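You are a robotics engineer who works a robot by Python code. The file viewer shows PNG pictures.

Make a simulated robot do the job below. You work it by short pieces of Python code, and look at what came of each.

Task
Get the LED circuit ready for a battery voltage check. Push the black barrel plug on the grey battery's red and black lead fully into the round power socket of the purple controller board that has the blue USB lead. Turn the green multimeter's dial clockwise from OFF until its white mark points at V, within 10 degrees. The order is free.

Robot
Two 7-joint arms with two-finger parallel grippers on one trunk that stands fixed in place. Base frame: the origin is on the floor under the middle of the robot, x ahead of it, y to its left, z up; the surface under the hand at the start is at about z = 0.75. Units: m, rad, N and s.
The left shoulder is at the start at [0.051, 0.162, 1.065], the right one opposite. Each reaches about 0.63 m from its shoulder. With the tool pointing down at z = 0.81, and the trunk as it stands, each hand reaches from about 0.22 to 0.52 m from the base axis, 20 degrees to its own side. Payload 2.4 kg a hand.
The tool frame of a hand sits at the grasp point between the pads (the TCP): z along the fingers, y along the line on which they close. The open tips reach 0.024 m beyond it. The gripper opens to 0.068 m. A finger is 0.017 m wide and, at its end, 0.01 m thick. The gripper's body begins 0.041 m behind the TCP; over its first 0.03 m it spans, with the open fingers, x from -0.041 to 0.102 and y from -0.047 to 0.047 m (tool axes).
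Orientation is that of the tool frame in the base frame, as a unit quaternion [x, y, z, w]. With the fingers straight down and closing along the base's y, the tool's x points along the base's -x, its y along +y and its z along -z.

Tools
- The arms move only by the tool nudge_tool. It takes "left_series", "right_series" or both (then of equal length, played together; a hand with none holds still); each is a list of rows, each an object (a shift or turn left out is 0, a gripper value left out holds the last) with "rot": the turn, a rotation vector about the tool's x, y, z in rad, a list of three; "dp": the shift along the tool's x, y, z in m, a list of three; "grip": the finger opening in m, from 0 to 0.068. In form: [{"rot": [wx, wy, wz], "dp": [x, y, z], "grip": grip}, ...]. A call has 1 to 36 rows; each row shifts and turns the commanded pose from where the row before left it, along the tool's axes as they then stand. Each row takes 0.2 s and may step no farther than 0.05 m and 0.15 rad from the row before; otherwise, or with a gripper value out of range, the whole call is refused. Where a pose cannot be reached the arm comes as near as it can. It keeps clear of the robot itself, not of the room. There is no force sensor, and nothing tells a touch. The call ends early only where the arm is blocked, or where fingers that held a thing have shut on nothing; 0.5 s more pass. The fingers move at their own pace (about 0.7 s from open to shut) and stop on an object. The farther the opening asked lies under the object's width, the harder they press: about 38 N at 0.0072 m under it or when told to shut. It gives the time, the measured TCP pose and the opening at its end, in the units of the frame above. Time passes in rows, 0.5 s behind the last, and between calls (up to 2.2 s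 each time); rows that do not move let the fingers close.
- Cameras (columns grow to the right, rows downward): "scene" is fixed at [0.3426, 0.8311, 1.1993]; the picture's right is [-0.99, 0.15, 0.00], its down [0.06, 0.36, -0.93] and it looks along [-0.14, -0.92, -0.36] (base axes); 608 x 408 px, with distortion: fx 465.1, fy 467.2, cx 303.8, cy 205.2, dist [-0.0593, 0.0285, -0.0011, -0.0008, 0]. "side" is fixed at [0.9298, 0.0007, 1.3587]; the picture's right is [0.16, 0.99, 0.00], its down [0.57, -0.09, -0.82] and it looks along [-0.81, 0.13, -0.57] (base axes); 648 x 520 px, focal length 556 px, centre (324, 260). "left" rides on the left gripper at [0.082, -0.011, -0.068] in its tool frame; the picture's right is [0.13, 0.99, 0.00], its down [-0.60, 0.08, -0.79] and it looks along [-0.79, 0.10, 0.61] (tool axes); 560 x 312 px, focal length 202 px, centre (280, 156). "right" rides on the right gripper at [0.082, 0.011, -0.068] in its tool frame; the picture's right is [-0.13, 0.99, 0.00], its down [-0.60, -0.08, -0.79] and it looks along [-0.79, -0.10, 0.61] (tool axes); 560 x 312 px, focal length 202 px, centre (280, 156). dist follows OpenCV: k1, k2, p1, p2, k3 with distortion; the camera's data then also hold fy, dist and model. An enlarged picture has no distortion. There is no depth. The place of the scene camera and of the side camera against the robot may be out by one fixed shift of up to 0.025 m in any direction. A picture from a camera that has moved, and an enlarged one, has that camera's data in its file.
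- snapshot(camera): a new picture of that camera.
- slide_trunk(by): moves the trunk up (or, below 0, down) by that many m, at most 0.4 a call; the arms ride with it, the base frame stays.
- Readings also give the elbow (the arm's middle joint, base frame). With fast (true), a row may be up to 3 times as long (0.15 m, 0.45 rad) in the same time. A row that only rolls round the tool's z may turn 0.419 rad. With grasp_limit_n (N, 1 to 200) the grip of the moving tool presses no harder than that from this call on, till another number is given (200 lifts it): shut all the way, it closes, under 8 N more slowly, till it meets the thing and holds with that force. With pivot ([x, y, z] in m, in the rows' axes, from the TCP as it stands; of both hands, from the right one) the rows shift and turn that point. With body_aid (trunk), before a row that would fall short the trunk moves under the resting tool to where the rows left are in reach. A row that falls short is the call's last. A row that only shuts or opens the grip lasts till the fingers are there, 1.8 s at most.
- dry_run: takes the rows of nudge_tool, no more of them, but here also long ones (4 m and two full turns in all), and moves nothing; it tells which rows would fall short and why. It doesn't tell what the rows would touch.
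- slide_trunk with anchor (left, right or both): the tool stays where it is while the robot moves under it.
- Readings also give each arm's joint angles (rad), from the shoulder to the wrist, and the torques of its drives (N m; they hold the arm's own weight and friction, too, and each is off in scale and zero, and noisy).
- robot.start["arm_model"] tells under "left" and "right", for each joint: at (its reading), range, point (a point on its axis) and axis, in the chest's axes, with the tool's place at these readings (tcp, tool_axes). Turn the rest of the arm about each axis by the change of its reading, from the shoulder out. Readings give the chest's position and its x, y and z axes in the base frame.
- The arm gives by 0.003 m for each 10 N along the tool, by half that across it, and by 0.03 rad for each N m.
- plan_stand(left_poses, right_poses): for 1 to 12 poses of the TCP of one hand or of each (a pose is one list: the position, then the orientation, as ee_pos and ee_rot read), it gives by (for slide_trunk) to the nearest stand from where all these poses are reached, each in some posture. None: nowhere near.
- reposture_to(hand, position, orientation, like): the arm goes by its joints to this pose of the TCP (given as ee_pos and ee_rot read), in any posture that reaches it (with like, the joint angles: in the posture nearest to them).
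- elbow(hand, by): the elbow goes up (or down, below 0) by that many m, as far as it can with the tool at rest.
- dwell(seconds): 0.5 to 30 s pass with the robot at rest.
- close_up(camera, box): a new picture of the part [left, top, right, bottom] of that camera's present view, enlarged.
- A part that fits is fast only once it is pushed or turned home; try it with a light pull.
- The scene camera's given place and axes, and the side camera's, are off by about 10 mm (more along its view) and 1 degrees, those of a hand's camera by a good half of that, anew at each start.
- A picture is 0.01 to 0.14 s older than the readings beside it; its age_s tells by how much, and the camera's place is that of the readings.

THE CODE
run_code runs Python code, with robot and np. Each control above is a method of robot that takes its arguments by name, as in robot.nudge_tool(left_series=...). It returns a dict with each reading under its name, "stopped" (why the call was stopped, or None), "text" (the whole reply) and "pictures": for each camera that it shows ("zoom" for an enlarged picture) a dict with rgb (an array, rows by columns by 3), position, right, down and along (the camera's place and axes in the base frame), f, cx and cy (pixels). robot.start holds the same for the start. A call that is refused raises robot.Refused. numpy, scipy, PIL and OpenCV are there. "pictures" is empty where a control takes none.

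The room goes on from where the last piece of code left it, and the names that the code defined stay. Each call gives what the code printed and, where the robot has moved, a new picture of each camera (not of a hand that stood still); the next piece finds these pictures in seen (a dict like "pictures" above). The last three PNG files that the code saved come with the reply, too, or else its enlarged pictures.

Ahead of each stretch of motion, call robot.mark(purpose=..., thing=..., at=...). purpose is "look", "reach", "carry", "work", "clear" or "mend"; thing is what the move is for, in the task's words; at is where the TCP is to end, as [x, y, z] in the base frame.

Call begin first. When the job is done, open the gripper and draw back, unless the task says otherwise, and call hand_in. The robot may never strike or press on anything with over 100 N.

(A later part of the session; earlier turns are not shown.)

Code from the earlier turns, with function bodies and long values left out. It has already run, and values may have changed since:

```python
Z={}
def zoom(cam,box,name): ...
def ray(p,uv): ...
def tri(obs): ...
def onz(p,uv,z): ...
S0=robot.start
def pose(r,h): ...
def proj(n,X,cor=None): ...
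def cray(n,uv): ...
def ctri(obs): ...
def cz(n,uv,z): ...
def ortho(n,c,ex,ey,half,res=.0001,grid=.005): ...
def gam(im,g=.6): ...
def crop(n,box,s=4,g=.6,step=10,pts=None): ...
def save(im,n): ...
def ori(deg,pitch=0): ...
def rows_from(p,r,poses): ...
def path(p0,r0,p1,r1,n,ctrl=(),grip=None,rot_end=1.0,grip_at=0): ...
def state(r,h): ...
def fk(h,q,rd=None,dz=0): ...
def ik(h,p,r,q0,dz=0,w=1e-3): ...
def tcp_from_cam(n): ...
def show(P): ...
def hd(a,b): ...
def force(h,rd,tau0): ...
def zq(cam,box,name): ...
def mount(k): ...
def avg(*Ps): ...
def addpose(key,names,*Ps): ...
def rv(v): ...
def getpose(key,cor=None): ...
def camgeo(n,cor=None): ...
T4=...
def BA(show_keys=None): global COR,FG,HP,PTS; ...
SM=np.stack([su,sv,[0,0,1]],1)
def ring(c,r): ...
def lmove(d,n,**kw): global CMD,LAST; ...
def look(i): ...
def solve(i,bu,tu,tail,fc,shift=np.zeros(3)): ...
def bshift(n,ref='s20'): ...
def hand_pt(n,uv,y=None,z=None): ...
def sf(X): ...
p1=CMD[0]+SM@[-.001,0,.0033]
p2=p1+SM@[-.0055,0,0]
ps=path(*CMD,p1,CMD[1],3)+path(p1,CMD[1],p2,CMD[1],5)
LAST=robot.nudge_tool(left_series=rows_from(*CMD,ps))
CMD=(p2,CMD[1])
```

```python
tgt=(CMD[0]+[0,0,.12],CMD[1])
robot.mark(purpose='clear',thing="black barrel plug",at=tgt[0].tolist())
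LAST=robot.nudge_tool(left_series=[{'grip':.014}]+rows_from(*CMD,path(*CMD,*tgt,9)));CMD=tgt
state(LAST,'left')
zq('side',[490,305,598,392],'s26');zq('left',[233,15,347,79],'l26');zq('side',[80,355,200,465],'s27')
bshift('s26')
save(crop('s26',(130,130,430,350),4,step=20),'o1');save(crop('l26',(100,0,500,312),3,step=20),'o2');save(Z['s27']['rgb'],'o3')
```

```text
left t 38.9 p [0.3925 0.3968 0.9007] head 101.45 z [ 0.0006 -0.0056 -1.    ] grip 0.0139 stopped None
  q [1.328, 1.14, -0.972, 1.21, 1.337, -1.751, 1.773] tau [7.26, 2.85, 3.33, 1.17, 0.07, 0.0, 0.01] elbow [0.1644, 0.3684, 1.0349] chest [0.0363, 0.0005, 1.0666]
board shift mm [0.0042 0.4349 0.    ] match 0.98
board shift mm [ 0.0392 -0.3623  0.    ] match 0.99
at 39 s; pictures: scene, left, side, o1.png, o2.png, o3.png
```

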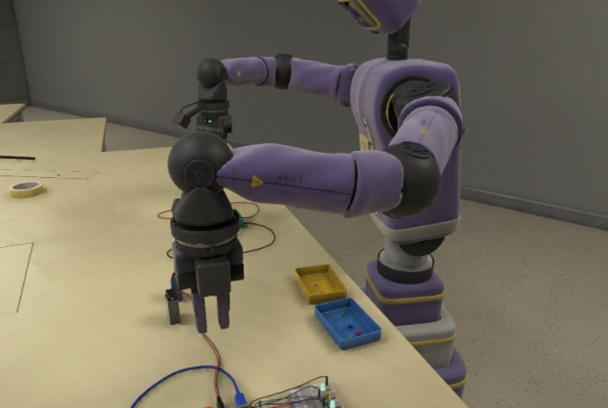

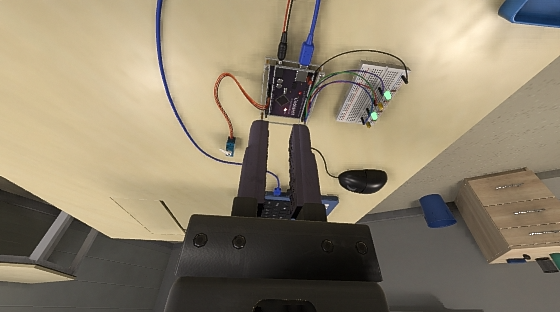

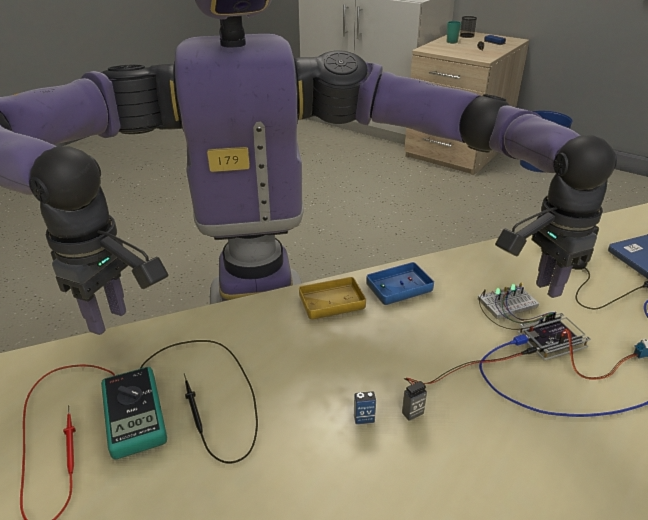

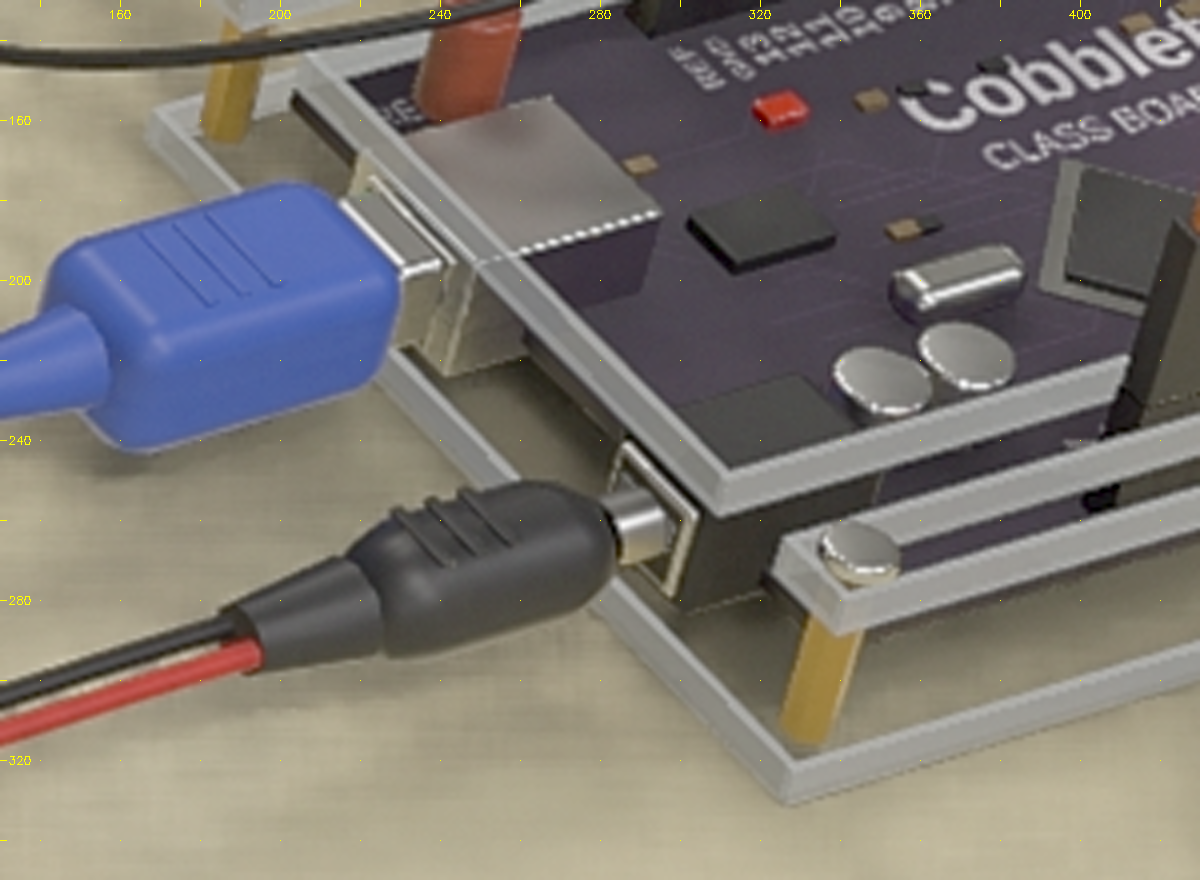

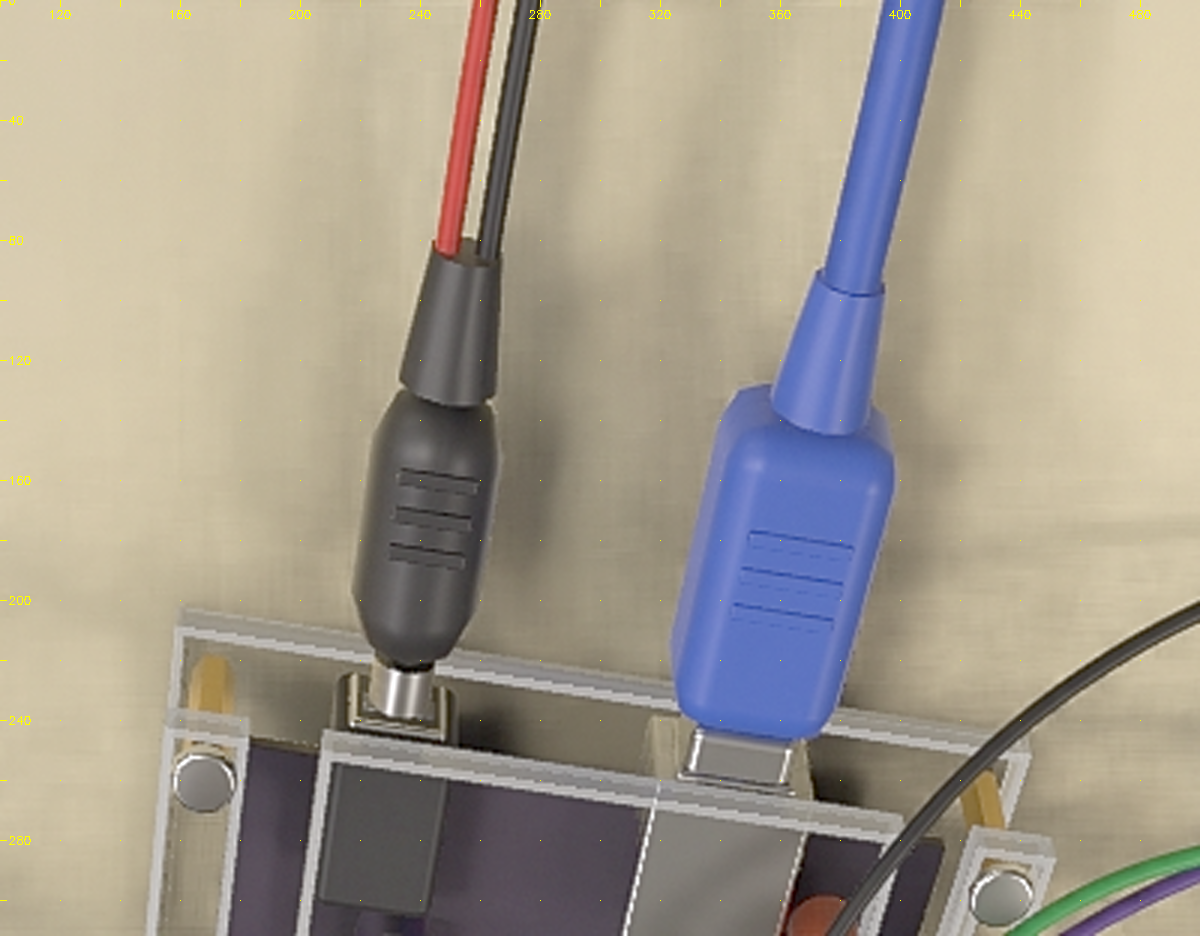

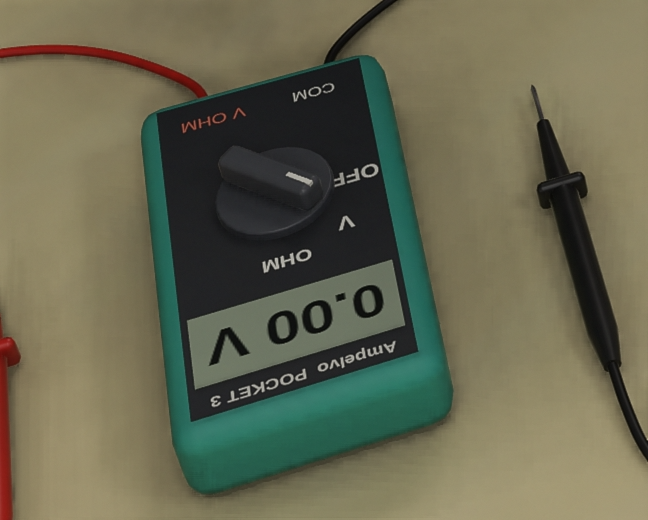

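```python
addpose('L26',['l26'],pose(LAST,'left'),tcp_from_cam('l26'))
tail,e1=ctri([('s26',(190,289.5)),('l26',(255.7,84))]);face,e2=ctri([('s26',(292.5,259.8)),('l26',(233.5,235.5))])
print('tail from socket face mm',(tail-face)@SM*1000,e1,e2)
print('barrel metal showing',np.linalg.norm(cz('l26',(235.3,223.5),.762)-cz('l26',(233,239.5),.762))*1000,'USB metal showing',np.linalg.norm(cz('l26',(348,245),.763)-cz('l26',(344.5,260.5),.763))*1000)
zq('side',[340,360,448,440],'s28')
save(np.hstack([Z['s_batt']['rgb'],Z['s28']['rgb']]),'o1')
save(np.vstack([S0['pictures']['side']['rgb'][230:],robot.snapshot(camera='side')['pictures']['side']['rgb'][230:]]),'o2')
```

```text
tail from socket face mm [-30.6156   0.2416   0.2084] [0.25, 0.25] [0.15, 0.15]
barrel metal showing 3.5526076926416046 USB metal showing 3.536927480260755
at 39 s; pictures: o1.png, o2.png
```

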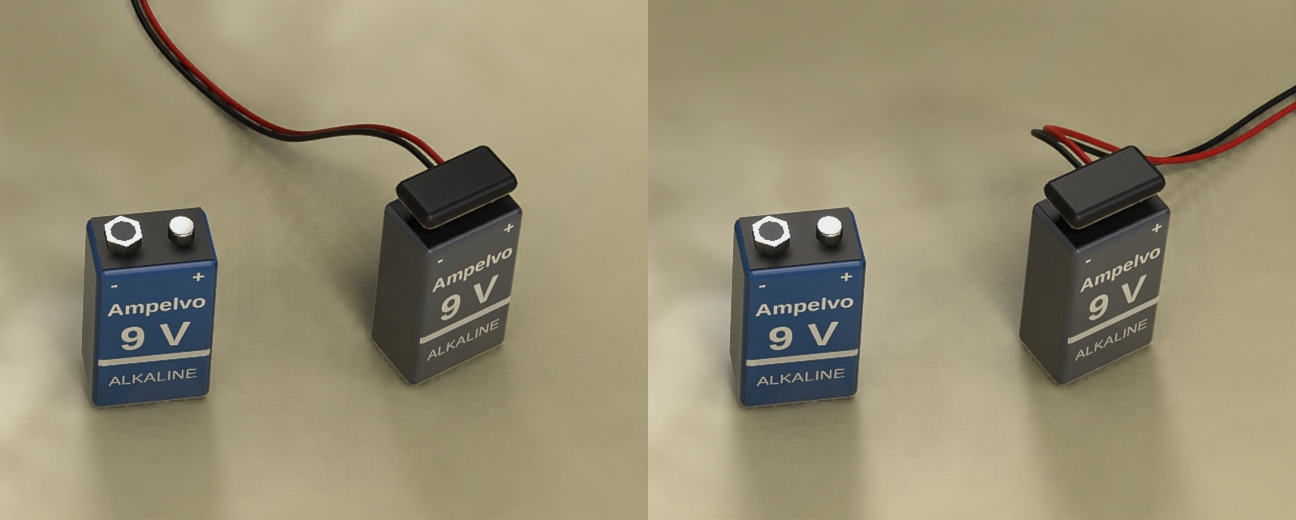

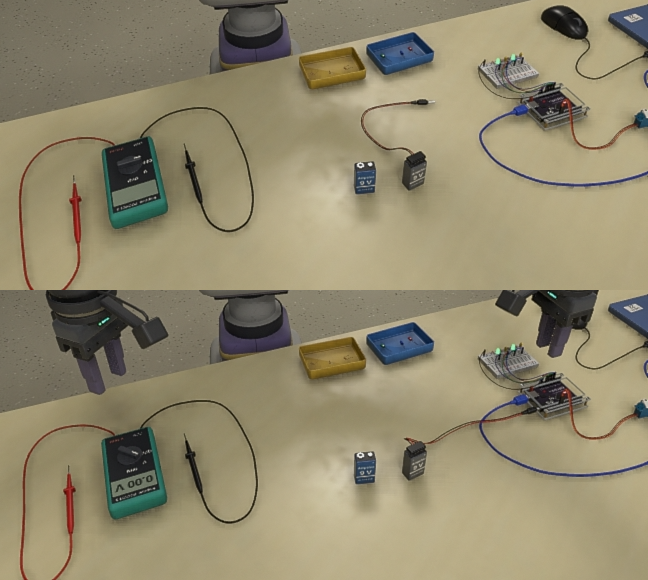

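```python
robot.mark(purpose='clear',thing="black barrel plug and multimeter's dial",at=(CMD[0]+[0,0,.04]).tolist())
rows=[{'dp':[0,0,-d],'grip':.068} for d in (.006,.014,.014,.006)]
LAST=robot.nudge_tool(left_series=rows,right_series=rows)
state(LAST,'left');state(LAST,'right')
zoom('side',[490,305,598,392],'s29');zoom('side',[80,355,200,465],'s30')
```

```text
left t 41.2 p [0.3921 0.3964 0.941 ] head 101.45 z [ 0. -0. -1.] grip 0.0681 stopped None
  q [1.44, 1.122, -0.946, 1.19, 1.311, -1.883, 1.763] tau [7.31, 1.9, 3.23, 0.81, 0.07, 0.05, -0.02] elbow [0.1751, 0.3677, 1.0493] chest [0.0363, 0.0005, 1.0666]
right t 41.2 p [ 0.3981 -0.1802  0.9704] head -122.20 z [ 0.0018  0.001  -1.    ] grip 0.0681 stopped None
  q [1.929, 0.845, -1.593, 1.658, -1.408, 1.698, -0.187] tau [8.26, -0.35, 4.3, -0.56, -0.05, -0.04, -0.07] elbow [0.2252, -0.3247, 1.103] chest [0.0363, 0.0005, 1.0666]
s29 (520, 648, 3) {'position': array([0.9298, 0.0007, 1.3587]), 'right': array([0.1588, 0.9873, 0.    ]), 'down': array([ 0.567 , -0.0912, -0.8186]), 'along': array([-0.8083,  0.13  , -0.5743]), 'f': 3321.6, 'cx': -990.9, 'cy': -269.0, 'age_s': 0.104}
s30 (520, 648, 3) {'position': array([0.9298, 0.0007, 1.3587]), 'right': array([0.1588, 0.9873, 0.    ]), 'down': array([ 0.567 , -0.0912, -0.8186]), 'along': array([-0.8083,  0.13  , -0.5743]), 'f': 2627.1, 'cx': 1193.8, 'cy': -449.1, 'age_s': 0.104}
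at 41 s; pictures: scene, right, left, side, s29.png, s30.png
```

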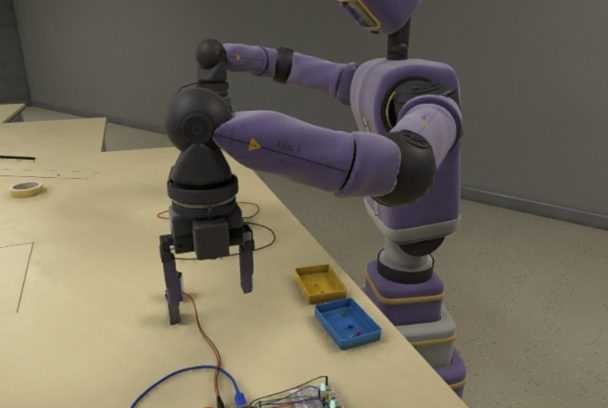

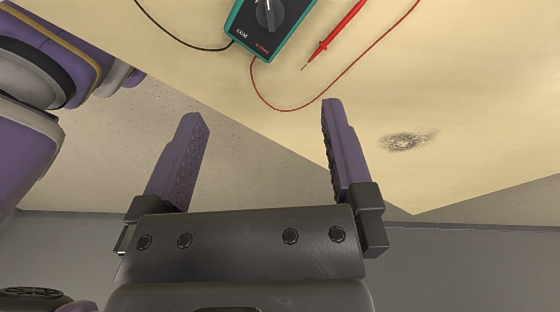

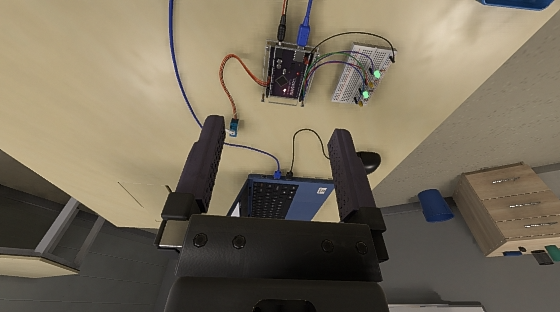

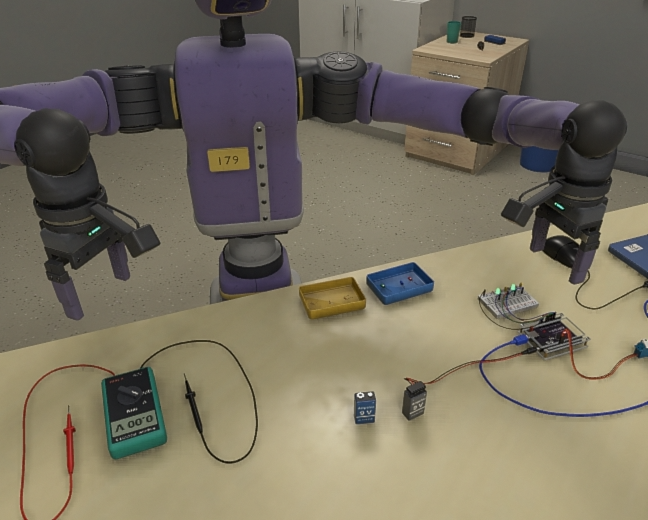

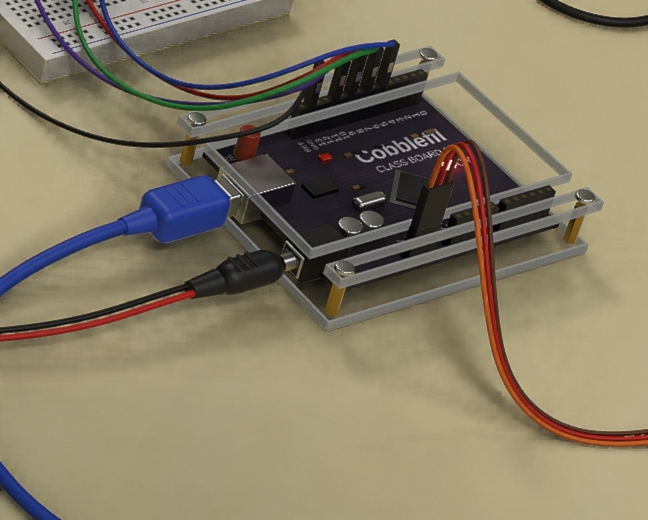

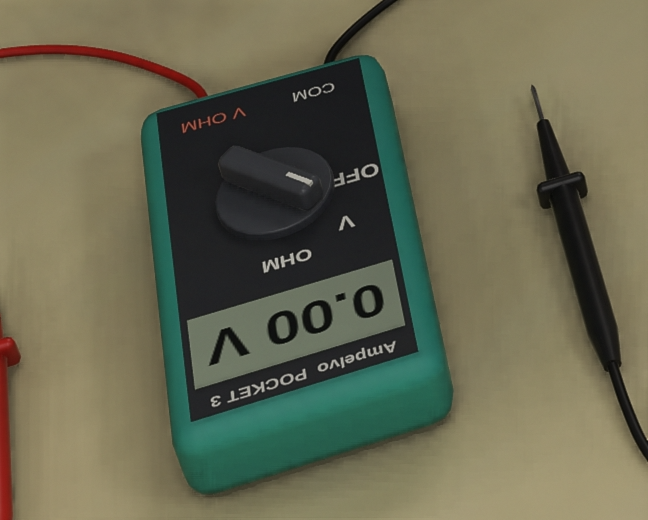

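Request:
hand_in()

```text
Handed in.
```

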